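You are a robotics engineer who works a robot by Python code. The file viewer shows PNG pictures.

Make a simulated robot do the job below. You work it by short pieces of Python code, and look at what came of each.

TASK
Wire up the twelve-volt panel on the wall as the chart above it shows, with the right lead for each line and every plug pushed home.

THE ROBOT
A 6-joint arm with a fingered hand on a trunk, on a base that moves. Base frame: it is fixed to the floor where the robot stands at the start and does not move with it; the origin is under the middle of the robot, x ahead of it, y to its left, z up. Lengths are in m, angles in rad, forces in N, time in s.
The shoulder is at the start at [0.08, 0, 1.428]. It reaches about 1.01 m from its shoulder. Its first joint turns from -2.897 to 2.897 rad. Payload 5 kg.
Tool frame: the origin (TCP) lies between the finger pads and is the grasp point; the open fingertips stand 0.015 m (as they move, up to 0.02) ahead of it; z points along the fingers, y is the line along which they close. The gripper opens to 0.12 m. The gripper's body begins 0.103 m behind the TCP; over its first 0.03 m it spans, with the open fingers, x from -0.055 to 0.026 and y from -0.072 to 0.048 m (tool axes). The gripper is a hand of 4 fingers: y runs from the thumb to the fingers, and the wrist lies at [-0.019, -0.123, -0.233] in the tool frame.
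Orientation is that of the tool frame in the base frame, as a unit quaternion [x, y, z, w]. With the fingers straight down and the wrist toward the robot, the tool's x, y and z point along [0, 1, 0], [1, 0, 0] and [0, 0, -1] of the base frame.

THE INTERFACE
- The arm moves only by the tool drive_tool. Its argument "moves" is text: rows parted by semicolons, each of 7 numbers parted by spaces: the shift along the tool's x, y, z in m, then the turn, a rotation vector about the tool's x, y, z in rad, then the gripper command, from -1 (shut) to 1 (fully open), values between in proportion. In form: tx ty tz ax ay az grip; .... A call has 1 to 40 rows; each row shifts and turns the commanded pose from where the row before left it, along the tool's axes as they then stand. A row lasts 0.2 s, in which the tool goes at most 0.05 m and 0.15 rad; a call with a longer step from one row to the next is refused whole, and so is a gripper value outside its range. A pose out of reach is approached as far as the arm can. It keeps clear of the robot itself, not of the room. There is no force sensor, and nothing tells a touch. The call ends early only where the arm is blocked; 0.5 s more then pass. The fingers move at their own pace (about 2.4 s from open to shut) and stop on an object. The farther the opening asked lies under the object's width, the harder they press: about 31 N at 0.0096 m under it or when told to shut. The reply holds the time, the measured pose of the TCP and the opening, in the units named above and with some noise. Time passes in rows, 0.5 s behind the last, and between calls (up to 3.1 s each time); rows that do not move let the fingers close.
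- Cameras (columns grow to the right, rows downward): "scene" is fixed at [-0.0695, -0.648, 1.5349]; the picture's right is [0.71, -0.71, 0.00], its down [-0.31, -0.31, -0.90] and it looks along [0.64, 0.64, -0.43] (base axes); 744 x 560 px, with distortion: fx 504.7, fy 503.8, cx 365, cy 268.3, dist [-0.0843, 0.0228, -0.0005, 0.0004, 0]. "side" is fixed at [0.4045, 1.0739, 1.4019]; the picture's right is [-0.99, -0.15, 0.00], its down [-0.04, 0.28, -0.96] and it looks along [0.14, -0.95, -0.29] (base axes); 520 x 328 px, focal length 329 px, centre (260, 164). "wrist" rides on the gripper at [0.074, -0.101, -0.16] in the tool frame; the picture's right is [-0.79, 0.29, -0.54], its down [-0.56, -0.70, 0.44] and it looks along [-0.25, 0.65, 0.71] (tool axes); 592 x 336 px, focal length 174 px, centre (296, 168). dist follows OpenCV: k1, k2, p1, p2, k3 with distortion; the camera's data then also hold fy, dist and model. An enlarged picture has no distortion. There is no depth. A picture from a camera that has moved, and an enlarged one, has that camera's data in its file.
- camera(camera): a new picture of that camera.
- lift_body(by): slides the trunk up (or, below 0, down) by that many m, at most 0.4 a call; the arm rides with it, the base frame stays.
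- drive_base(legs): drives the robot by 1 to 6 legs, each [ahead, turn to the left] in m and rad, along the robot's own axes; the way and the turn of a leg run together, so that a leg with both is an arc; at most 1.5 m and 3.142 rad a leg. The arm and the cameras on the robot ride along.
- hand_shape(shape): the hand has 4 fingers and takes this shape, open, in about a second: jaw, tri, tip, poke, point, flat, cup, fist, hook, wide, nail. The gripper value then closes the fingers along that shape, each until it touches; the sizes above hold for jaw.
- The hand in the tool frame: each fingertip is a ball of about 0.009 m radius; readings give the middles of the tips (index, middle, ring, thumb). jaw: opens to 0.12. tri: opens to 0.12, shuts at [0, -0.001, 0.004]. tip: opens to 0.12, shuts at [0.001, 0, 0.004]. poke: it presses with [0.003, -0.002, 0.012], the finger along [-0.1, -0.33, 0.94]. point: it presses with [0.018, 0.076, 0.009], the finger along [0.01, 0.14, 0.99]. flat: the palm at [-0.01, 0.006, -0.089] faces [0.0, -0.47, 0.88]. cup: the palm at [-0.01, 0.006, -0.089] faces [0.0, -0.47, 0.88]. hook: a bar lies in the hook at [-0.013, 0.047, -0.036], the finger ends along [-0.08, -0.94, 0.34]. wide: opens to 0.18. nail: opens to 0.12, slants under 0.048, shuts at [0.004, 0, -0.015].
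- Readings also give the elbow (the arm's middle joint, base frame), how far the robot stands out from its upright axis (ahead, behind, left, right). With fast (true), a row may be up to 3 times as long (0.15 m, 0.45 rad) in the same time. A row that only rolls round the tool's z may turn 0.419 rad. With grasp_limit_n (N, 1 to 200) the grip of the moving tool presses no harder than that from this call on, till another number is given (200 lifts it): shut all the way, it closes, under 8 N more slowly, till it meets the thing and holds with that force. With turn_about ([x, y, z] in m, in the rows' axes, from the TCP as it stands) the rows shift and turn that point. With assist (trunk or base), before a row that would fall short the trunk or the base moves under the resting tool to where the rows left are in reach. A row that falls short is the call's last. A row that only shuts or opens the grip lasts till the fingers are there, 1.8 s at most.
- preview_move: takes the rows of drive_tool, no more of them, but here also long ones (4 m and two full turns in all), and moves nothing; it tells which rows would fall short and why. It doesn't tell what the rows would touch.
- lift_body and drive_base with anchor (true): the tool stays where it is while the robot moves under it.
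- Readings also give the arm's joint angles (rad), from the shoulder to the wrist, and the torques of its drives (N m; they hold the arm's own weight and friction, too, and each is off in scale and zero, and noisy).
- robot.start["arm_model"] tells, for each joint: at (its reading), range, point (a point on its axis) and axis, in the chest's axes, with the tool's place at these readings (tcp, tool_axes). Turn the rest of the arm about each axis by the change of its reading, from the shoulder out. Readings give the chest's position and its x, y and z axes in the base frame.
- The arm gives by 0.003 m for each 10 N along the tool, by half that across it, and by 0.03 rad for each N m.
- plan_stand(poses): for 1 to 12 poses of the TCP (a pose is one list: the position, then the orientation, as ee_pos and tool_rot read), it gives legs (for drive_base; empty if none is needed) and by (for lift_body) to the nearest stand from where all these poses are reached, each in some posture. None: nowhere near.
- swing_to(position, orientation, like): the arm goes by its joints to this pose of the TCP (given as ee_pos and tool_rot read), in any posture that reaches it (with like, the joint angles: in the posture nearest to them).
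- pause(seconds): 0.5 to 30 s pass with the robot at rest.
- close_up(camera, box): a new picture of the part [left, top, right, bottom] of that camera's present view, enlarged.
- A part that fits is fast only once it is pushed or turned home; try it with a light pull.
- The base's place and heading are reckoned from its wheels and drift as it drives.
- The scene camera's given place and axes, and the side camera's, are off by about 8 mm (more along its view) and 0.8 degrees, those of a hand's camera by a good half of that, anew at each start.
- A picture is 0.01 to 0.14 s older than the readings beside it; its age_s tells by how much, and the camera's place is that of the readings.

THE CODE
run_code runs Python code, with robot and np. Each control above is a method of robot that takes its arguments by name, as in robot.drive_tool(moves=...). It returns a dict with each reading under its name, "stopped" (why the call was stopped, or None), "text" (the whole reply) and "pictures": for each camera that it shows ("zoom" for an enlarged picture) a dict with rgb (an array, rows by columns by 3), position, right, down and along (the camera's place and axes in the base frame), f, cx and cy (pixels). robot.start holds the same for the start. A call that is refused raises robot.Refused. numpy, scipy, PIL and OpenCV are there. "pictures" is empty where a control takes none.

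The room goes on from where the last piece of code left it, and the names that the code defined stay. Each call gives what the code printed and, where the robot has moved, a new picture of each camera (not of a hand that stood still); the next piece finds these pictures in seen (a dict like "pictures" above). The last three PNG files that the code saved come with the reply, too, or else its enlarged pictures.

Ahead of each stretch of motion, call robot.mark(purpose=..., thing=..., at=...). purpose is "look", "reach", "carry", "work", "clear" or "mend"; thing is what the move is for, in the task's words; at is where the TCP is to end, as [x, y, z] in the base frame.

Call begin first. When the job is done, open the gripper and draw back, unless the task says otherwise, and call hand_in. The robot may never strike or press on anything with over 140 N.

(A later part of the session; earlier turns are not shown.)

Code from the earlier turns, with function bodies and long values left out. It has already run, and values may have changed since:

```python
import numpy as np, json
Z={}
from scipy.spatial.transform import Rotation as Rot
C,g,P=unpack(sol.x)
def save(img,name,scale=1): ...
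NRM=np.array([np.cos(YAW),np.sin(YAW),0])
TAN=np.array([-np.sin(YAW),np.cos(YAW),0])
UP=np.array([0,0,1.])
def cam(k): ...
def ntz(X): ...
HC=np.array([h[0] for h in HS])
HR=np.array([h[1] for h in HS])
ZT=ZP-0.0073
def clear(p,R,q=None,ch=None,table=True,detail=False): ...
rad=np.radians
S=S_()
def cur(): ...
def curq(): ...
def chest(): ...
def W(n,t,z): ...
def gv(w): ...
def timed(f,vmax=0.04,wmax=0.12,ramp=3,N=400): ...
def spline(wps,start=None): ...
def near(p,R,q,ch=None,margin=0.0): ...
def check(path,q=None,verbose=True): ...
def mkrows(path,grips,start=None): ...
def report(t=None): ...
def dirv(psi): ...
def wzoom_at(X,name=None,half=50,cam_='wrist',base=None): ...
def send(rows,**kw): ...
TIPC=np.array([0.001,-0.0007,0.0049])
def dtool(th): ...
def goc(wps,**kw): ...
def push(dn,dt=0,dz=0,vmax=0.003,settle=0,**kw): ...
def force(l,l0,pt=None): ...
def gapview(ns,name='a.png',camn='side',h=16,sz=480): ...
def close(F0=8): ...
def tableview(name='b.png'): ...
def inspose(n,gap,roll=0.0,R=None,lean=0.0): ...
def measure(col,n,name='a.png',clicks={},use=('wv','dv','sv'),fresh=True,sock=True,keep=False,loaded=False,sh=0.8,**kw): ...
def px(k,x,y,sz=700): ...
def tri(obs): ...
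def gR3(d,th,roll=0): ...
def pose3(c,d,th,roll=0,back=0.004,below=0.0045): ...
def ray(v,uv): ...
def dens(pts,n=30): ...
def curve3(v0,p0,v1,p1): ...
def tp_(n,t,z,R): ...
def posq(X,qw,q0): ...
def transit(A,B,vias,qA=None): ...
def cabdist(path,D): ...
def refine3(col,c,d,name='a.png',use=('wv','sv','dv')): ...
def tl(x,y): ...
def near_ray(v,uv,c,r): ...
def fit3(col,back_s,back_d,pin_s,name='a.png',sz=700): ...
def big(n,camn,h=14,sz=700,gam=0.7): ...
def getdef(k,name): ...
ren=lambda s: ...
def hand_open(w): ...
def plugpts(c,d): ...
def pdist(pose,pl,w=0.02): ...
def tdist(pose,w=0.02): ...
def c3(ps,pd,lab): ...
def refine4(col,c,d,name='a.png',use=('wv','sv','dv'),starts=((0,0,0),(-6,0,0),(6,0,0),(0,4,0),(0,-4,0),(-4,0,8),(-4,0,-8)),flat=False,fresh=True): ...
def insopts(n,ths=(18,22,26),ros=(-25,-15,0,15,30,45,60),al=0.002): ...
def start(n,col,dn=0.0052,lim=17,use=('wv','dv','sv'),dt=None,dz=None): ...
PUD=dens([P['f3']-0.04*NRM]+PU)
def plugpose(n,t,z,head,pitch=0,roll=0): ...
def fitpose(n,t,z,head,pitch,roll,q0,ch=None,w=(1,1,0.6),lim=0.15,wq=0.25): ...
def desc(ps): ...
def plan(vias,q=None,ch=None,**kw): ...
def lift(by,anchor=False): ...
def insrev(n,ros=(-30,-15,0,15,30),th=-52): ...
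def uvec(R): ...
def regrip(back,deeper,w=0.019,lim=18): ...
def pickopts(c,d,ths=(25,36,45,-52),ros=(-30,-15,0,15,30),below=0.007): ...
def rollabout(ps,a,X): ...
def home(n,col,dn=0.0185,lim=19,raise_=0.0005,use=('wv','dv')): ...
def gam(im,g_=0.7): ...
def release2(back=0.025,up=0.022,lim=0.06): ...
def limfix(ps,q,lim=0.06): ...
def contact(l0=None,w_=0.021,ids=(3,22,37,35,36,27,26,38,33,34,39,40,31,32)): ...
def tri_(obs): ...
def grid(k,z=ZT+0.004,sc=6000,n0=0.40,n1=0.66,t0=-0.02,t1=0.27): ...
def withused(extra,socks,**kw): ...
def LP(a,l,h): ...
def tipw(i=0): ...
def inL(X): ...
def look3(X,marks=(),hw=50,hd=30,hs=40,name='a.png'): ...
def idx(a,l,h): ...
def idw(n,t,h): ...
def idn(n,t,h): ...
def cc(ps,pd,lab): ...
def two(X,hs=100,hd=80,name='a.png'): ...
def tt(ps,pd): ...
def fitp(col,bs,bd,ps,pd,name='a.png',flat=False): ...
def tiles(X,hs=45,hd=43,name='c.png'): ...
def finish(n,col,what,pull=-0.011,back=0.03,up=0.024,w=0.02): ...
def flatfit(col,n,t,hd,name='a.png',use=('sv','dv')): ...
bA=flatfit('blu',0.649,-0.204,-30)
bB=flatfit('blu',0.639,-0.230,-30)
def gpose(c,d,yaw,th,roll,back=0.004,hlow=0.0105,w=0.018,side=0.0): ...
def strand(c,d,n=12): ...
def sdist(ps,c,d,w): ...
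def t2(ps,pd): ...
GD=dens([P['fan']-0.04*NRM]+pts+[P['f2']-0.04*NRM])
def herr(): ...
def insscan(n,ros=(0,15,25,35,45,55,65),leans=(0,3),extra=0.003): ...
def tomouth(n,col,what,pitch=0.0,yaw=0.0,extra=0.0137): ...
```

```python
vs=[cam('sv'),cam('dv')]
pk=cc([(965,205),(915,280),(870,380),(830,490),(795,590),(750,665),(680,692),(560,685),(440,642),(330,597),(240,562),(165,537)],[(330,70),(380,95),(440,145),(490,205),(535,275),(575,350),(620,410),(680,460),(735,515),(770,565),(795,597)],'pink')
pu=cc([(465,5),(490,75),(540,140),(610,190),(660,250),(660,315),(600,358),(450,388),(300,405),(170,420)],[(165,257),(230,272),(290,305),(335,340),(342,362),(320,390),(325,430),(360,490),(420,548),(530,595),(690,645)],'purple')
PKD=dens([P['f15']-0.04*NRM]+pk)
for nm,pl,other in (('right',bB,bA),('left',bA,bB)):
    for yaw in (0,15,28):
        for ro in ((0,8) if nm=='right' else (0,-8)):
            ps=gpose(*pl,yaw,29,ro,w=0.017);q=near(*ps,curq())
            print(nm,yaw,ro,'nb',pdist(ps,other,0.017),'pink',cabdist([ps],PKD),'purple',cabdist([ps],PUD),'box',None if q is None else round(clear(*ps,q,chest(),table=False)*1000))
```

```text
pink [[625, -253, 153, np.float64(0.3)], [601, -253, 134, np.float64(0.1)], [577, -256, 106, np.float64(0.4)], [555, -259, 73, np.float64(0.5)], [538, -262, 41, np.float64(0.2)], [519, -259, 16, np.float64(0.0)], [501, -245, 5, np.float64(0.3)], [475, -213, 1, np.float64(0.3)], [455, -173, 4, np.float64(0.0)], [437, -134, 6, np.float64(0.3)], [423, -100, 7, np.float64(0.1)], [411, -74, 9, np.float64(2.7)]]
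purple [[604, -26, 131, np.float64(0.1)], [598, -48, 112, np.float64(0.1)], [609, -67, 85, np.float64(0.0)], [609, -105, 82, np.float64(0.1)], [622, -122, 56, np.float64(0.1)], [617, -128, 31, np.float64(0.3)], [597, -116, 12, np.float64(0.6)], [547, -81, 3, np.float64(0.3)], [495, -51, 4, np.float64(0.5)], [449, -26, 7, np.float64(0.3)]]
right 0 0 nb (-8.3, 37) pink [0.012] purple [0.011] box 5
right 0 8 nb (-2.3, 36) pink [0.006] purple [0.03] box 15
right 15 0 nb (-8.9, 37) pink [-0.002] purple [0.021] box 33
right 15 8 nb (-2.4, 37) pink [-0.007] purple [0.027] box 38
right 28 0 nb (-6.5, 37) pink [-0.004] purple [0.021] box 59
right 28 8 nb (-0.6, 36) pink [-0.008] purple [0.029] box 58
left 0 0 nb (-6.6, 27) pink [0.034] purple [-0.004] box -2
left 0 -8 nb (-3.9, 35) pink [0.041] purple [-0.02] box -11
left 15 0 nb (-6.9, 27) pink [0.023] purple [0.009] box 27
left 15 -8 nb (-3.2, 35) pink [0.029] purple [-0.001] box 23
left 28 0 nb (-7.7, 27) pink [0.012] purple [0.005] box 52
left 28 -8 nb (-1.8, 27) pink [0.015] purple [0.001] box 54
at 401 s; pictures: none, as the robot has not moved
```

```python
PUD=dens([P['f3']-0.04*NRM]+pu)
bA2=(bA[0]+0.021*bA[1],bA[1])
for yaw in (4,10,16):
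    for ro,side in ((7,-0.002),(6,-0.005),(9,-0.002)):
        ps=gpose(*bB,yaw,30,ro,w=0.016,side=side,hlow=0.010);q=near(*ps,curq());H,r=hand_open(0.016)
        pb=gpose(*bB,yaw,30,ro,w=0.016,side=0,hlow=0.011,back=0.030)
        print(yaw,ro,side,'nb moved',pdist(ps,bA2,0.016),sdist(ps,*bA2,0.016),'| start',pdist(pb,bA,0.016),sdist(pb,*bA,0.016),'pink',cabdist([ps,pb],PKD),'pur',cabdist([ps,pb],PUD),'box',round(clear(*ps,q,chest(),table=False)*1000),'ht',round((ps[0]+ps[1]@H[36])[2]-ZT,4),'own',sdist(ps,*bB,0.016)[0])
```

```text
4 7 -0.002 nb moved (-0.2, 37) (np.float64(0.7), 37) | start (1.7, 36) (np.float64(1.9), 36) pink [0.002, 0.0] pur [0.039, 0.033] box 24 ht 0.0152 own 0.0
4 6 -0.005 nb moved (-0.9, 37) (np.float64(-0.0), 37) | start (1.3, 36) (np.float64(1.3), 37) pink [0.0, 0.001] pur [0.04, 0.031] box 23 ht 0.0146 own 0.5
4 9 -0.002 nb moved (1.4, 37) (np.float64(2.4), 37) | start (2.5, 36) (np.float64(2.8), 36) pink [0.001, -0.002] pur [0.041, 0.035] box 26 ht 0.0164 own 0.7
10 7 -0.002 nb moved (1.0, 37) (np.float64(0.7), 37) | start (2.7, 36) (np.float64(1.8), 37) pink [-0.002, -0.004] pur [0.041, 0.035] box 33 ht 0.0152 own 1.7
10 6 -0.005 nb moved (0.3, 37) (np.float64(0.1), 37) | start (2.4, 36) (np.float64(1.0), 37) pink [-0.004, -0.003] pur [0.043, 0.034] box 33 ht 0.0146 own 3.0
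10 9 -0.002 nb moved (2.5, 37) (np.float64(2.4), 37) | start (3.5, 36) (np.float64(3.2), 36) pink [-0.003, -0.006] pur [0.043, 0.036] box 35 ht 0.0164 own 2.4
16 7 -0.002 nb moved (2.6, 37) (np.float64(0.7), 37) | start (4.0, 36) (np.float64(1.7), 37) pink [-0.008, -0.006] pur [0.044, 0.036] box 42 ht 0.0152 own 4.5
16 6 -0.005 nb moved (1.9, 37) (np.float64(0.4), 37) | start (3.7, 36) (np.float64(0.8), 37) pink [-0.01, -0.005] pur [0.046, 0.035] box 42 ht 0.0146 own 6.3
16 9 -0.002 nb moved (3.8, 36) (np.float64(2.4), 37) | start (4.7, 36) (np.float64(3.3), 37) pink [-0.009, -0.007] pur [0.046, 0.036] box 43 ht 0.0164 own 5.2
at 401 s; pictures: none, as the robot has not moved
```

```python
Gs=gpose(*bB,10,30,7.5,w=0.016,side=0,hlow=0.011,back=0.032);pre=(Gs[0]+0.016*UP,Gs[1])
Pab=(Gs[0]+0.065*UP+0.022*TAN-0.006*NRM,Gs[1])
vi=transit(cur(),Pab,[(0.615,-0.215,1.01,0.2),(0.595,-0.182,0.96,0.65)])
path=goc(vi+[Pab,pre],dry=True,vmax=0.022,wmax=0.1);print(cabdist(path,PKD),cabdist(path,PUD),min(cabdist(path,GD)))
```

```text
rows 13 max joint step 0.09 limit margin 0.44 clearance 0.019 (row,sphere,box (12, 30, 6)) q_end [ 0.28  0.15  0.    1.54 -0.58 -1.29  1.89]
[0.033, 0.03, 0.03, 0.033, 0.035, 0.032, 0.023, 0.013, 0.008, 0.009, 0.004, -0.001, -0.005] [0.156, 0.147, 0.133, 0.119, 0.1, 0.08, 0.061, 0.045, 0.037, 0.032, 0.032, 0.035, 0.037] -0.013
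at 401 s; pictures: none, as the robot has not moved
```

```python
print(cabdist(path,GD))
for yaw,ro in ((10,7.5),(14,9),(18,9),(14,12)):
    for back in (0.032,0.004):
        ps=gpose(*bB,yaw,30,ro,w=0.016,side=0,hlow=0.011,back=back);up=(ps[0]+0.016*UP,ps[1])
        D=np.linalg.norm((ps[0]+HC@ps[1].T)[:,None]-GD[None],axis=2)-HR[:,None]
        print(yaw,ro,back,cabdist([ps,up],GD),np.unravel_index(D.argmin(),D.shape)[0],cabdist([ps,up],PKD))
```

```text
[0.161, 0.149, 0.128, 0.107, 0.085, 0.064, 0.047, 0.032, 0.019, 0.002, -0.009, -0.013, -0.013]
10 7.5 0.032 [-0.015, -0.013] 0 [-0.004, -0.005]
10 7.5 0.004 [-0.006, -0.004] 0 [-0.001, -0.007]
14 9 0.032 [0.0, 0.003] 0 [-0.007, -0.01]
14 9 0.004 [0.005, 0.008] 0 [-0.006, -0.009]
18 9 0.032 [0.011, 0.013] 0 [-0.008, -0.014]
18 9 0.004 [0.014, 0.016] 0 [-0.009, -0.015]
14 12 0.032 [0.01, 0.014] 0 [-0.009, -0.013]
14 12 0.004 [0.016, 0.019] 0 [-0.008, -0.011]
at 401 s; pictures: none, as the robot has not moved
```

```python
Gs=gpose(*bB,13,30,8.5,w=0.016,side=0,hlow=0.011,back=0.030);pre=(Gs[0]+0.014*UP,Gs[1])
Pab=(Gs[0]+0.06*UP+0.016*TAN+0.004*NRM,Gs[1])
vi=transit(cur(),Pab,[(0.622,-0.218,1.008,0.2),(0.607,-0.19,0.955,0.7)])
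path=goc(vi+[Pab,pre],dry=True,vmax=0.022,wmax=0.1);print(cabdist(path,PKD),cabdist(path,GD))
robot.mark(purpose='reach',thing='blue lead: first plug',at=gpose(*bB,13,30,8.5)[0].round(3).tolist())
goc(vi+[Pab,pre],grip=gv(0.016),vmax=0.022,wmax=0.1)
bB=refine4('blu',*bB,name='b.png',use=('wv','dv'),starts=((0,0,0),(2,0,0),(-2,0,0)),flat=True)
print('index',ntz(tipw(0)),'thumb',ntz(tipw(3)))
look3(bB[0]-0.01*bB[1],[bB[0],bA[0]],hw=55,hs=70)
```

```text
rows 13 max joint step 0.09 limit margin 0.44 clearance 0.017 (row,sphere,box (12, 30, 6)) q_end [ 0.3   0.14  0.    1.55 -0.54 -1.25  1.82]
[0.033, 0.029, 0.027, 0.025, 0.024, 0.017, 0.007, 0.002, 0.004, 0.003, -0.002, -0.008, -0.01] [0.161, 0.149, 0.128, 0.105, 0.084, 0.065, 0.049, 0.038, 0.022, 0.008, -0.001, -0.003, -0.002]
rows 13 max joint step 0.09 limit margin 0.44 clearance 0.017 (row,sphere,box (12, 30, 6)) q_end [ 0.3   0.14  0.    1.55 -0.54 -1.25  1.82]
t=404.1 ntz [ 0.6163 -0.2144  0.8313] open 0.0163 err mm [-0.6  1.3 -1.1] rot [ 4.  1. -2.] tips [0.0049, 0.0176, -0.0155] [0.0027, -0.0178, -0.0165]
at [ 0.6386 -0.2305  0.8267] moved [-0.5 -0.8 -0. ] heading -30.1 pitch -0.0 n [74, 40] wrist offs [-1.7  0.6]
index [ 0.6086 -0.233   0.8443] thumb [ 0.6138 -0.1983  0.8495]
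at 404 s; pictures: scene, wrist, side, b.png, a.png
```

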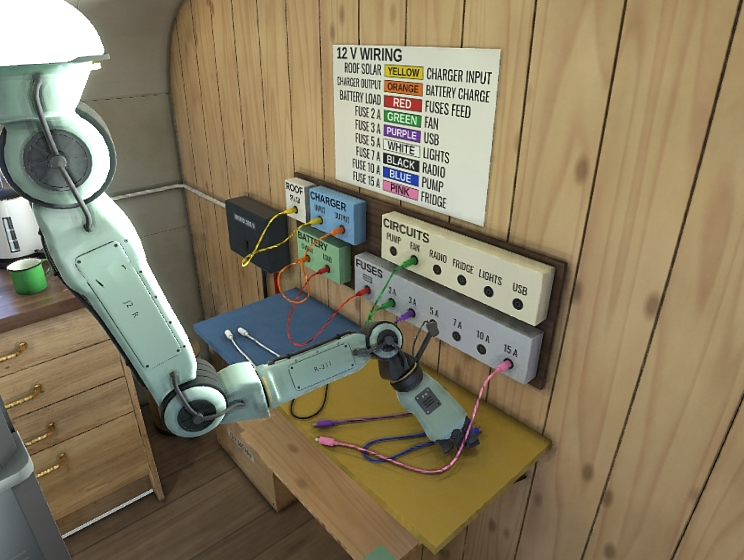

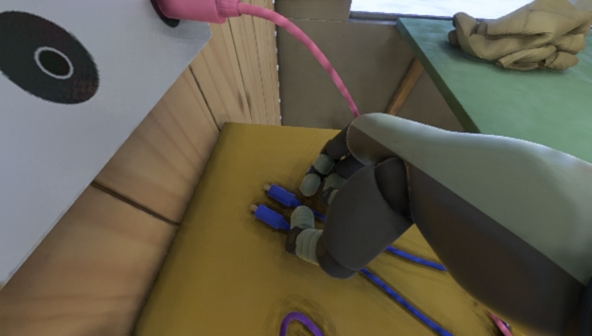

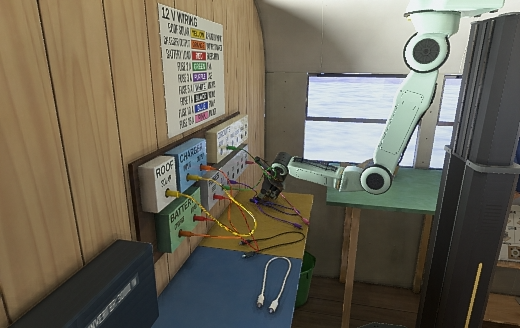

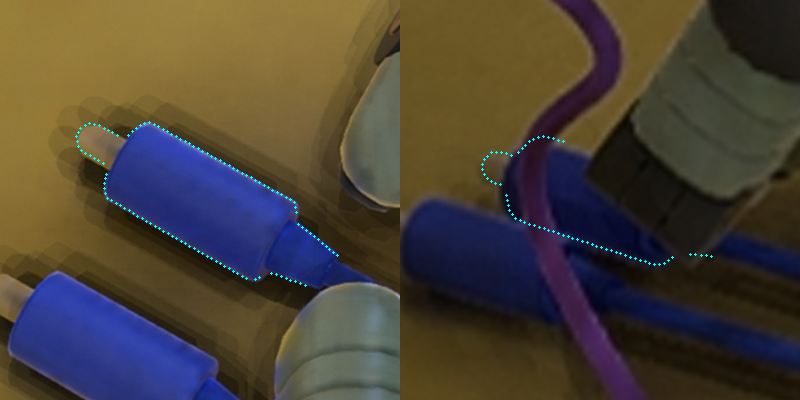

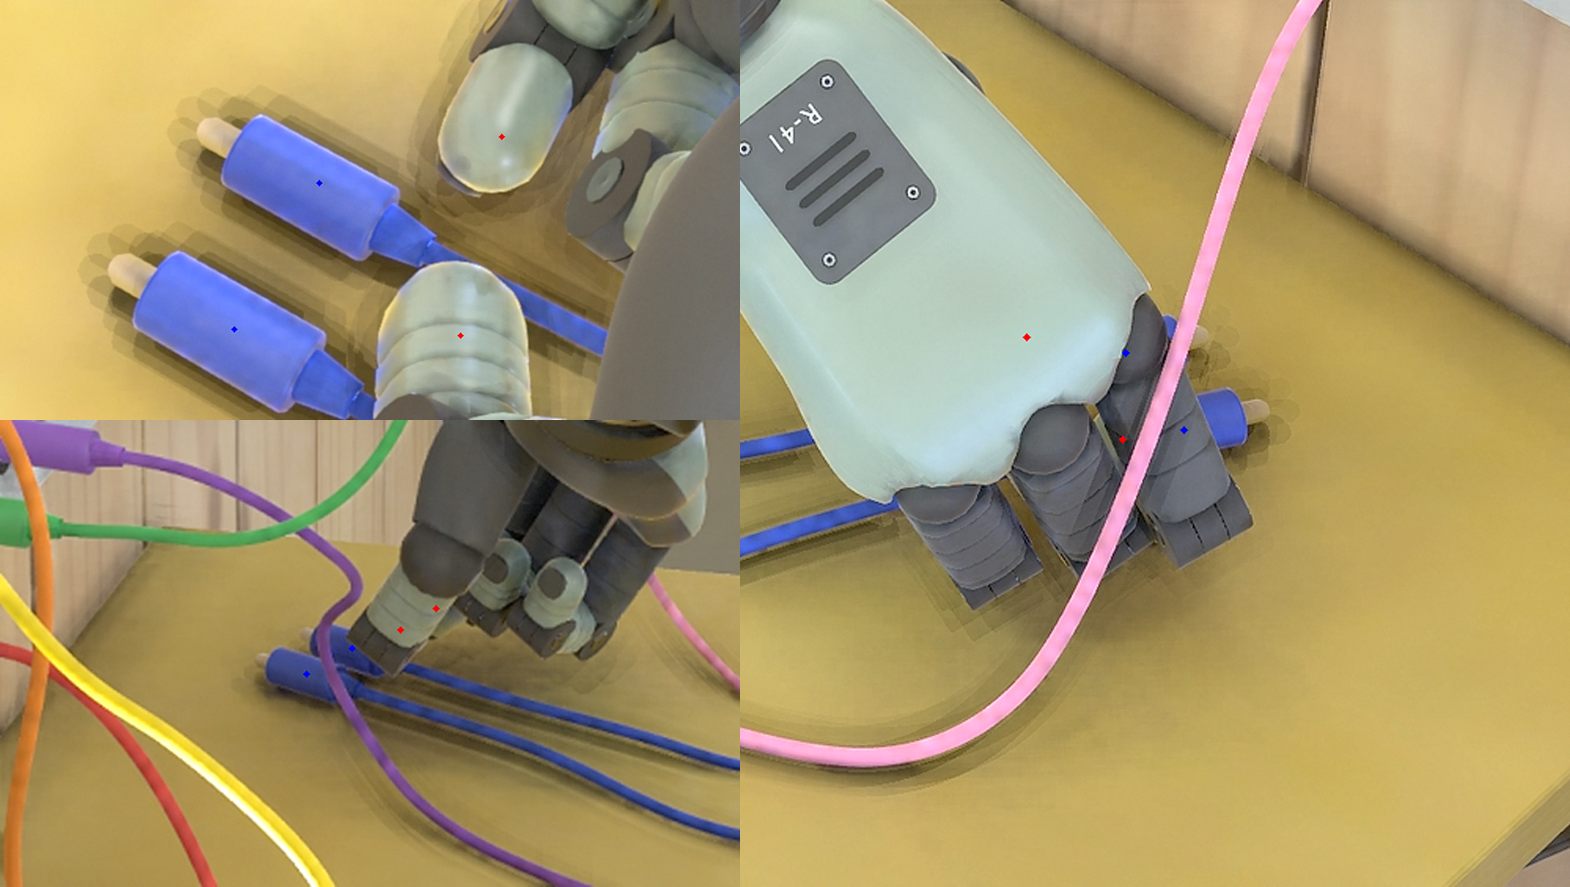

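```python
e=W(-0.0006,0.001,-0.0005)
def gp(back,hl,side,ro=8.5): 
    p,R=gpose(*bB,13,30,ro,w=0.016,side=side,hlow=hl,back=back);return p-e,R
S.L0=S.log[-1]
goc([gp(0.030,0.014,-0.001),gp(0.024,0.0118,-0.002),gp(0.010,0.0115,-0.0025),gp(-0.003,0.0115,-0.0025),gp(0.004,0.0105,-0.003,7.5)],vmax=0.007,ramp=1,settle=0,force=True)
print('force',force(S.log[-1],S.L0)[0],'index',ntz(tipw(0)),'thumb',ntz(tipw(3)))
look3(bB[0],[bB[0],bA[0]],hw=55,hs=70)
```

```text
rows 8 max joint step 0.02 limit margin 0.77 clearance 0.003 (row,sphere,box (7, 30, 6)) q_end [ 0.31  0.21  0.    1.41 -0.57 -1.2   1.87]
t=406.1 ntz [ 0.639  -0.2326  0.8199] open 0.0163 err mm [-0.7 -0.7  1.8] rot [ 3. -5. -7.] tips [0.0049, 0.0176, -0.0155] [0.0036, -0.0168, -0.0163]
force [-1.2  1.4 -4.1] index [ 0.6309 -0.2508  0.8332] thumb [ 0.6375 -0.2174  0.8379]
at 406 s; pictures: scene, wrist, side, a.png
```

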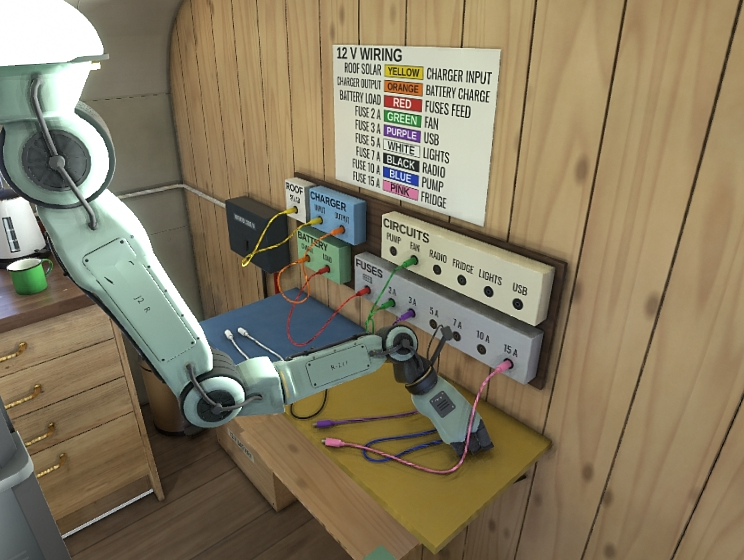

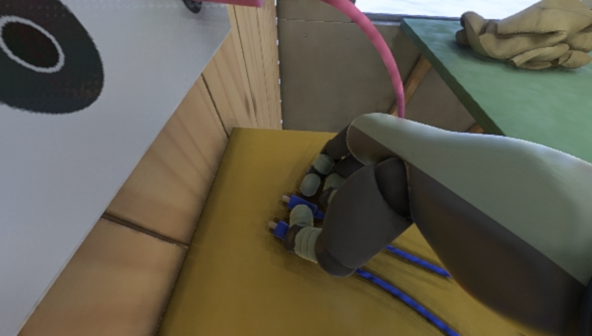

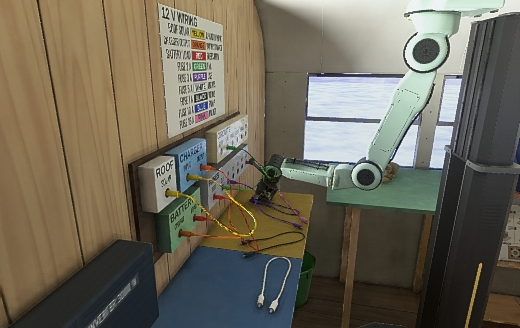

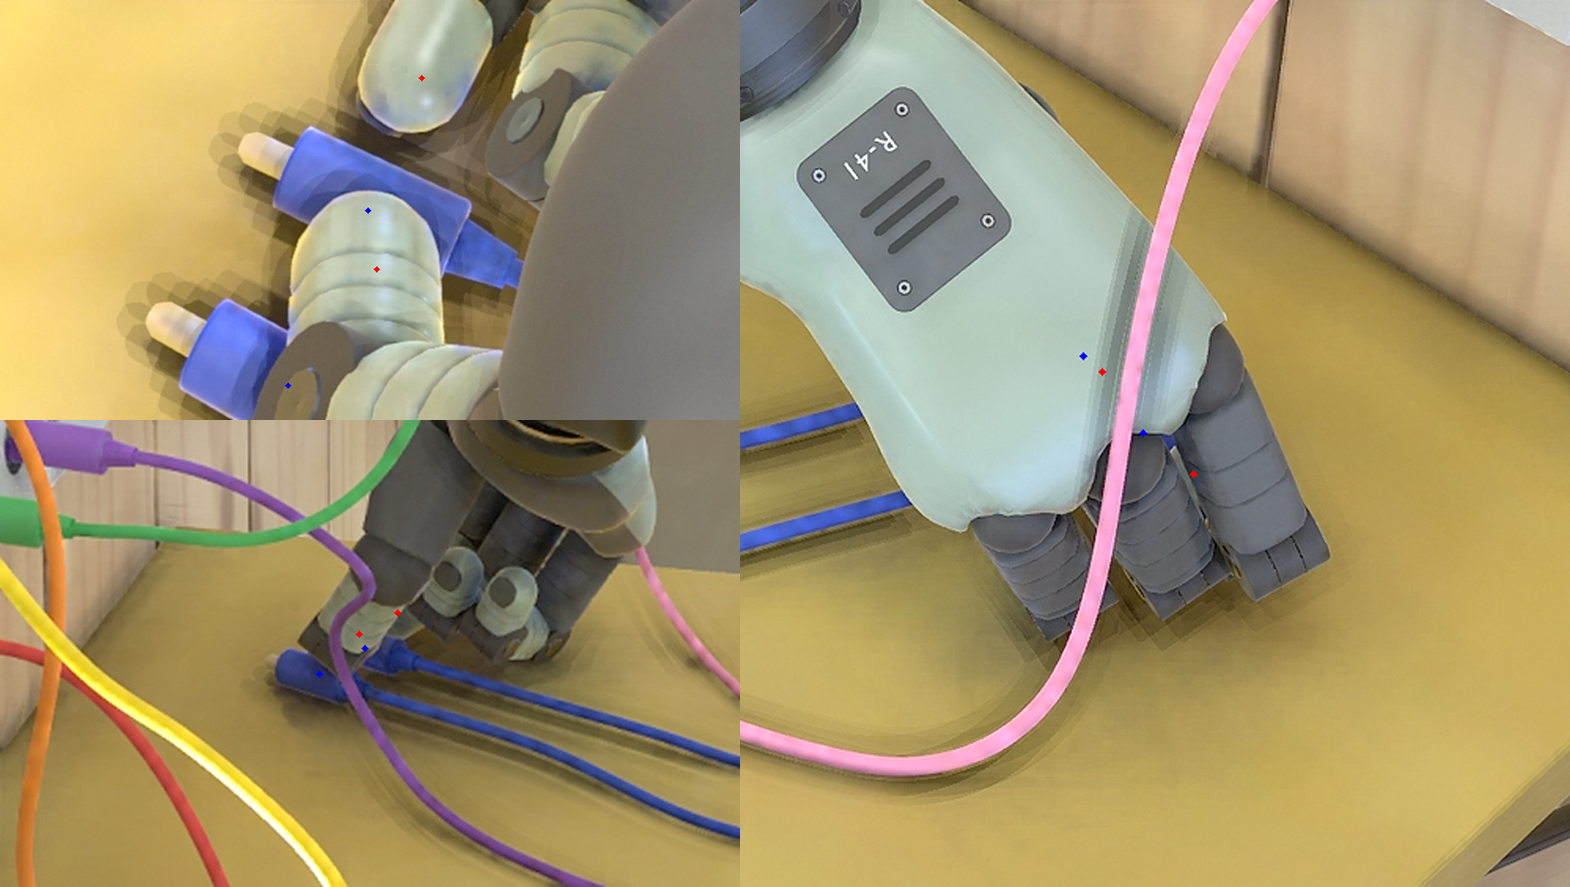

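```python
contact(w_=0.016,ids=(22,37,36,35,27,38,33,39,30,40,32))
b1=refine4('blu',*bB,name='a.png',use=('wv',),starts=((0,0,0),(2,0,0),(-2,0,0),(0,-2,0)),flat=True)
X=cur()[0]+cur()[1]@np.array([-0.03,0.02,-0.04]);wzoom_at(X,'dv',half=22,cam_='side');save(gam(Z['dv']['rgb']),'b.png',2)
```

```text
(3.5, 37, [-1.2, 1.6, -4.2], 'z', 13.5, [0.638, -0.202])
(3.51, 36, [-1.2, 1.5, -4.1], 'z', 9.3, [0.638, -0.216])
(3.61, 22, [-1.2, 1.6, -4.3], 'z', 18.3, [0.639, -0.188])
(4.21, 35, [-1.1, 1.3, -4.1], 'z', 3.6, [0.631, -0.25])
(4.82, 27, [-0.9, 1.0, -4.2], 'z', 6.5, [0.625, -0.264])
(5.15, 32, [-2.5, 1.8, -3.1], 'z', 11.6, [0.59, -0.219])
at [ 0.6381 -0.2304  0.8266] moved [-0.4  0.1 -0.1] heading -27.5 pitch -0.3 n [52] wrist offs [ 0.2 -1.3]
at 406 s; pictures: a.png, b.png
```

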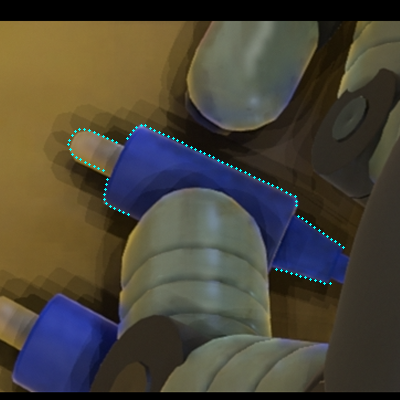

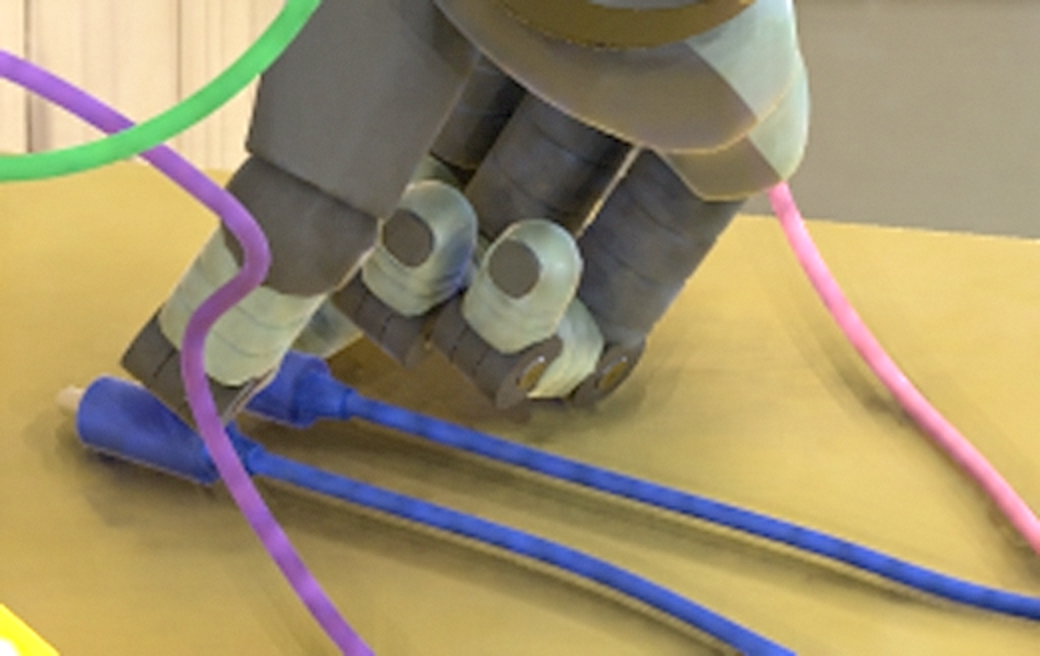

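```python
robot.mark(purpose='reach',thing='blue lead: part the first plug from its neighbour and pinch it',at=gp(0.004,0.01,-0.016,5.5)[0].round(3).tolist())
def gp(back,hl,side,ro,th=28.5,yaw=11): 
    p,R=gpose(*bB,yaw,th,ro,w=0.016,side=side,hlow=hl,back=back);return p-e,R
goc([gp(0.0045,0.0115,-0.001,12)],vmax=0.007,wmax=0.08,ramp=1,settle=0,force=True)
print('force',force(S.log[-1],S.L0)[0],'index',ntz(tipw(0)),'thumb',ntz(tipw(3)))
send(['0 0 0 0 0 0 -1'],grasp_limit_n=4);report()
goc([gp(0.0045,0.0115,-0.015,12)],vmax=0.007,ramp=1,settle=0,force=True)
print('force',force(S.log[-1],S.L0)[0],'index',ntz(tipw(0)),'thumb',ntz(tipw(3)))
look3(bB[0],[bB[0],bA[0]],hw=55,hs=70)
```

```text
rows 2 max joint step 0.04 limit margin 0.76 clearance 0.004 (row,sphere,box (0, 30, 6)) q_end [ 0.33  0.23  0.    1.41 -0.49 -1.25  1.85]
t=407.2 ntz [ 0.6379 -0.2267  0.8188] open 0.017 err mm [-1.7  1.9 -1.8] rot [ 0.  1. -3.] tips [0.0049, 0.0176, -0.0155] [0.0005, -0.0198, -0.0159]
force [ 0.2  0.3 -0.5] index [ 0.6295 -0.2457  0.8307] thumb [ 0.6354 -0.209   0.8368]
t=408.7 ntz [ 0.638  -0.2268  0.8187] open 0.0062 tips [0.0056, 0.0115, -0.0135] [0.0034, -0.0156, -0.0167]
rows 2 max joint step 0.02 limit margin 0.76 clearance 0.005 (row,sphere,box (0, 30, 6)) q_end [ 0.36  0.24  0.    1.41 -0.48 -1.24  1.83]
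t=409.5 ntz [ 0.634  -0.2417  0.8194] open 0.0063 err mm [-2.   0.4 -1.2] rot [-0.  0. -1.] tips [0.0058, 0.0108, -0.014] [0.0034, -0.0156, -0.0167]
force [ 0.6 -0.1  0. ] index [ 0.6289 -0.2545  0.8319] thumb [ 0.6324 -0.2289  0.8386]
at 410 s; pictures: scene, wrist, side, a.png
```

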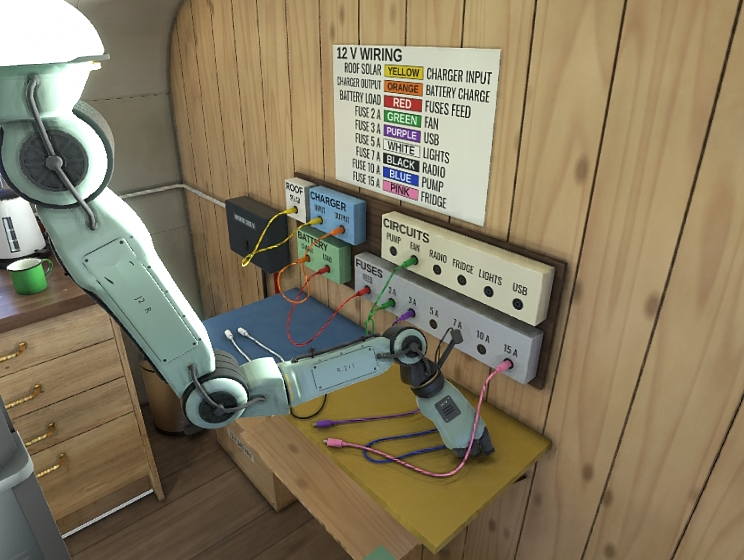

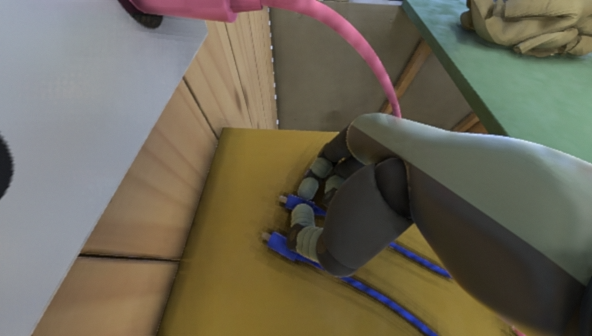

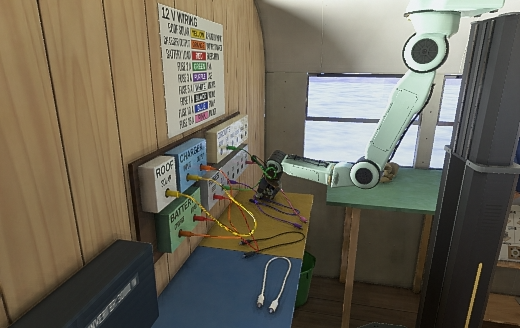

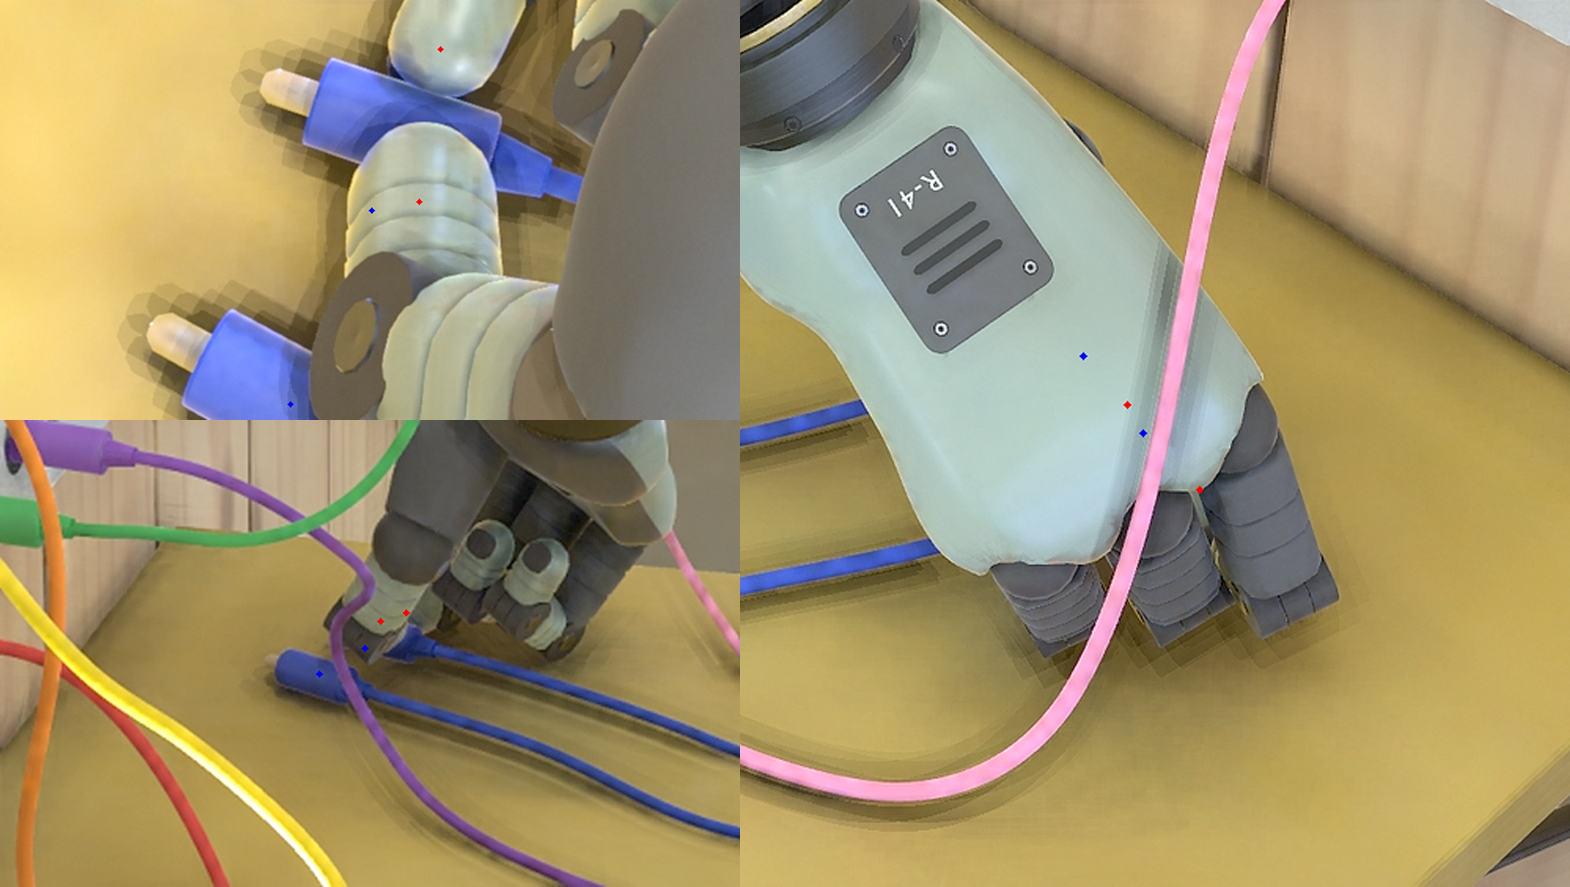

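```python
send([f'0 0 0 0 0 0 {gv(0.014):.4f}'])
goc([gp(0.0025,0.0095,-0.017,5)],vmax=0.007,wmax=0.07,ramp=1,settle=0,force=True)
print('force',force(S.log[-1],S.L0)[0],'index',ntz(tipw(0)),'thumb',ntz(tipw(3)))
close(11)
S.th=rad(28.5);p,R=cur();S.dt=R.T@dirv(rad(-21));S.ct=TIPC+R.T@(0.004*dirv(rad(-21))-0.005*UP)
f=measure('blu',None,use=('wv','dv'),sock=False)
```

```text
rows 2 max joint step 0.07 limit margin 0.78 clearance 0.004 (row,sphere,box (1, 30, 6)) q_end [ 0.31  0.24  0.    1.36 -0.62 -1.22  1.89]
t=412.1 ntz [ 0.6337 -0.2456  0.8176] open 0.0153 err mm [-3.1  1.1  1.4] rot [ 5. -6.  1.] tips [0.005, 0.0166, -0.0153] [0.0032, -0.0164, -0.0156]
force [ 1.4 -0.1 -5.6] index [ 0.6261 -0.2622  0.8318] thumb [ 0.6331 -0.23    0.8343]
t=413.5 ntz [ 0.6369 -0.2459  0.8162] open 0.0084 tips [0.005, 0.0131, -0.0153] [0.0027, -0.0134, -0.0165]
force [ 0.1 -0.6 -3.1] tips over plug axis mm [4.3, 6.6]
others []
dir [ 0.945 -0.326 -0.017] hand err [ 0.3 -0.1  0.4] n [65, 33] sd tip [0.29 0.99 0.81] tip-sock mm None
plug centre from tips mm: along 1.4 side -0.8 below 5.5 tips apart 26.6 tilt 29.3
at 413 s; pictures: scene, wrist, side, a.png
```

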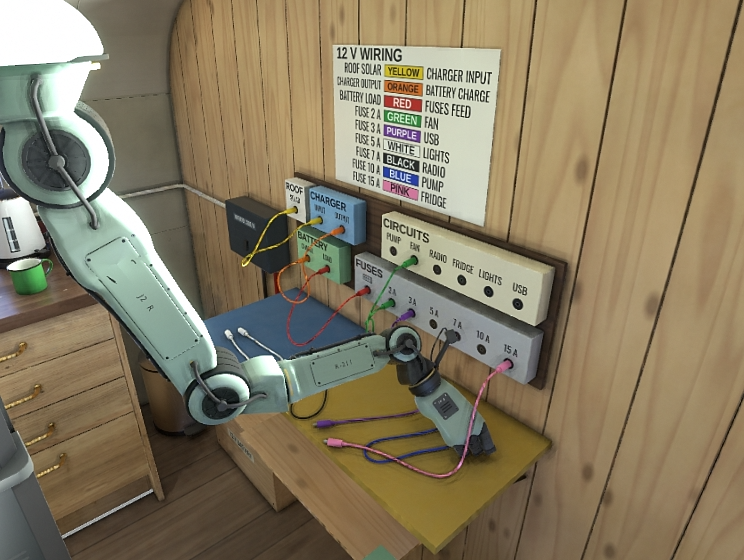

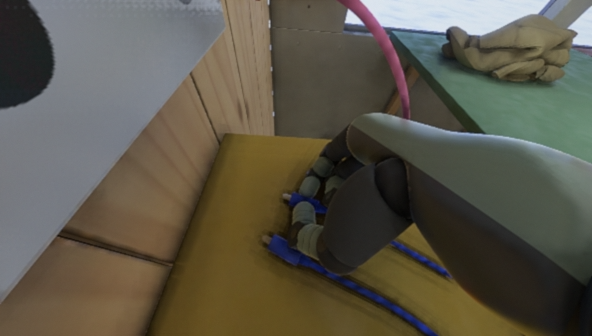

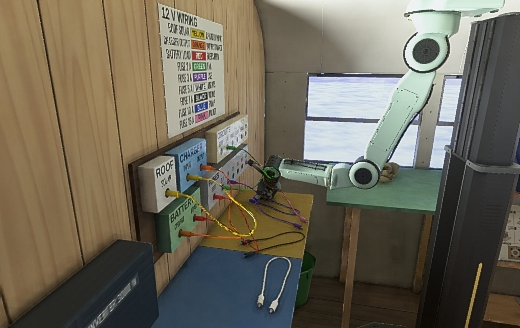

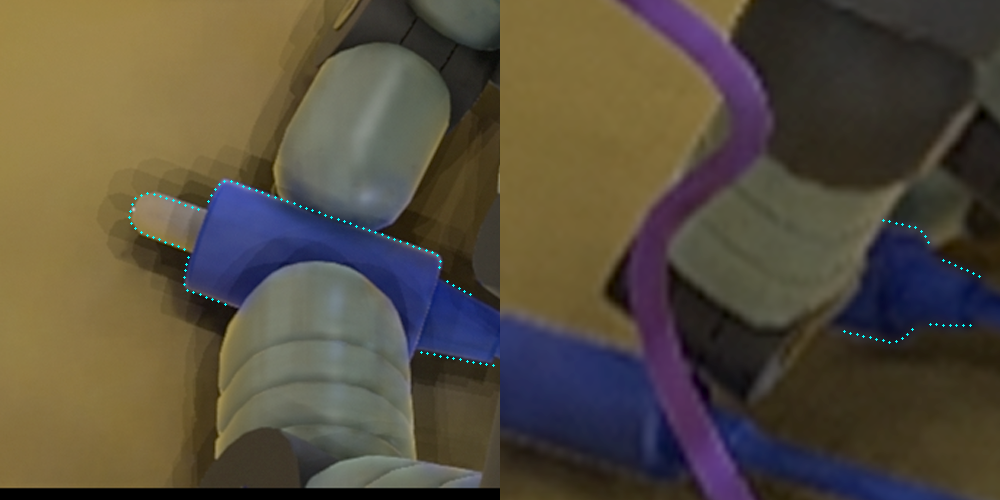

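```python
print(desc(cur()))
p,R=S.cmd
v1=[(p+0.008*UP+0.004*TAN,R),(p+0.028*UP+0.035*TAN-0.008*NRM,R)]
v1+=plan([(0.615,-0.185,0.92,-16,0,8),(0.61,-0.175,1.03,-8,4,6),(0.605,-0.17,1.15,0,14,0),(0.60,-0.16,1.235,8,26,0)],q=near(*v1[-1],curq()))
v1b=plan([(0.595,-0.15,1.27,12,32,0),(0.585,-0.13,1.30,15,36,0),(0.57,-0.06,1.312,20,36,0),(0.56,0.015,1.308,25,36,0)],q=near(*v1[-1],curq()))
path=goc(v1+v1b,dry=True,vmax=0.03);print(cabdist(path,PKD)[:9],cabdist(path,GD)[:14],min(cabdist(path,PUD)))
```

```text
[ 0.634 -0.245  0.827] head -23 pitch -1 roll 5
[ 0.615 -0.185  0.92 ] head -20 pitch -1 roll 8 [ 0.23  0.17  1.75 -0.55 -1.5   1.74]
[ 0.61  -0.175  1.03 ] head -12 pitch 3 roll 6 [ 0.24  0.18  2.04 -0.5  -1.62  1.5 ]
[ 0.605 -0.17   1.15 ] head -4 pitch 13 roll 1 [ 0.25  0.22  2.29 -0.47 -1.65  1.33]
[ 0.6   -0.16   1.235] head -2 pitch 22 roll -6 [ 0.19  0.27  2.42 -0.57 -1.65  1.28]
[ 0.595 -0.15   1.27 ] head -0 pitch 33 roll -20 [ 0.07  0.16  2.42 -0.85 -1.34  1.45]
[ 0.585 -0.13   1.3  ] head 2 pitch 40 roll -27 [-0.02  0.12  2.42 -1.05 -1.23  1.58]
[ 0.57  -0.06   1.312] head 5 pitch 41 roll -31 [-0.25  0.12  2.42 -1.29 -1.31  1.62]
[0.56  0.015 1.308] head 9 pitch 40 roll -30 [-0.45  0.13  2.42 -1.36 -1.38  1.63]
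rows 26 max joint step 0.14 limit margin 0.14 clearance 0.013 (row,sphere,box (0, 30, 6)) q_end [-0.45  0.13  0.    2.42 -1.36 -1.38  1.63]
[-0.015, -0.007, 0.004, 0.01, 0.01, 0.017, 0.036, 0.056, 0.078] [0.003, -0.012, -0.016, 0.003, 0.029, 0.045, 0.063, 0.083, 0.096, 0.107, 0.115, 0.12, 0.129, 0.141] 0.031
at 413 s; pictures: none, as the robot has not moved
```

```python
v1=[(p+0.008*UP+0.002*TAN,R)]+plan([(0.630,-0.218,0.858,-10,0,7),(0.618,-0.19,0.92,-10,0,8),(0.61,-0.175,1.03,-6,4,6),(0.605,-0.17,1.15,0,14,0),(0.60,-0.16,1.235,8,26,0)])
pa=timed(spline(v1+v1b,S.cmd),0.03,0.12,3)
def multi(wps,speeds,wmax=0.12,ramp=3,N=600,dry=False,grip=None,**kw):
    """spline through wps; speeds = function of (n,t,z of tool) -> metres per row"""
    S.bias=(np.zeros(3),np.eye(3));fs=spline(wps,S.cmd);ss=np.linspace(0,1,N);ps=[fs(s) for s in ss]
    d=np.array([max(np.linalg.norm(b[0]-a[0])/speeds(s,ntz(a[0])),Rot.from_matrix(a[1].T@b[1]).magnitude()/wmax) for s,a,b in zip(ss,ps,ps[1:])])
    cum=np.r_[0,np.cumsum(d+1e-9)];T=cum[-1];n=max(1,int(np.ceil(T)))
    while True:
        w=np.array([min(1,(i+1)/ramp,(n-i)/ramp) for i in range(n)])
        if w.sum()>=T-1e-6: break
        n+=1
    path=[fs(float(np.clip(np.interp(x,cum,ss),0,1))) for x in np.cumsum(w)/w.sum()*T]
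    ok=check(path)
    if dry: return path
    assert ok
    send(mkrows(path,S.grip if grip is None else grip,S.cmd),**kw);report(wps[-1]);return path
sp=lambda s,x:np.interp(x[2],[0.86,0.95,1.15,1.23,1.28,1.295],[0.018,0.034,0.034,0.012,0.011,0.02])
path=multi(v1+v1b,sp,dry=True);print(cabdist(path,PKD)[:9],cabdist(path,GD)[:9])
robot.mark(purpose='carry',thing='blue lead: first plug to FUSE 10 A (drawing its other end to the free middle)',at=inspose('f10',0.018)[0].round(3).tolist())
multi(v1+v1b,sp,grasp_limit_n=13)
two(W(0.50,-0.05,0.93),hs=150,hd=80)
```

```text
[ 0.63  -0.218  0.858] head -14 pitch -1 roll 7 [ 0.32  0.18  1.55 -0.5  -1.23  1.67]
[ 0.618 -0.19   0.92 ] head -14 pitch -1 roll 8 [ 0.27  0.15  1.76 -0.48 -1.43  1.62]
[ 0.61  -0.175  1.03 ] head -10 pitch 3 roll 6 [ 0.25  0.17  2.05 -0.48 -1.61  1.47]
[ 0.605 -0.17   1.15 ] head -4 pitch 13 roll 1 [ 0.25  0.22  2.29 -0.47 -1.65  1.33]
[ 0.6   -0.16   1.235] head -2 pitch 22 roll -6 [ 0.19  0.27  2.42 -0.57 -1.65  1.28]
rows 33 max joint step 0.10 limit margin 0.14 clearance 0.010 (row,sphere,box (0, 30, 6)) q_end [-0.45  0.13  0.    2.42 -1.36 -1.38  1.63]
[-0.016, -0.013, -0.015, -0.013, -0.002, 0.001, 0.004, 0.012, 0.037] [0.006, 0.006, 0.006, 0.01, 0.015, 0.027, 0.043, 0.055, 0.072]
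rows 33 max joint step 0.10 limit margin 0.14 clearance 0.010 (row,sphere,box (0, 30, 6)) q_end [-0.45  0.13  0.    2.42 -1.36 -1.38  1.63]
t=420.5 ntz [0.5666 0.0119 1.3036] open 0.0069 err mm [-2.3  0.7  0.1] rot [ 5. -2. -7.] tips [0.0053, 0.0134, -0.0138] [0.0027, -0.0134, -0.0165]
at 421 s; pictures: scene, wrist, side, a.png, b.png
```

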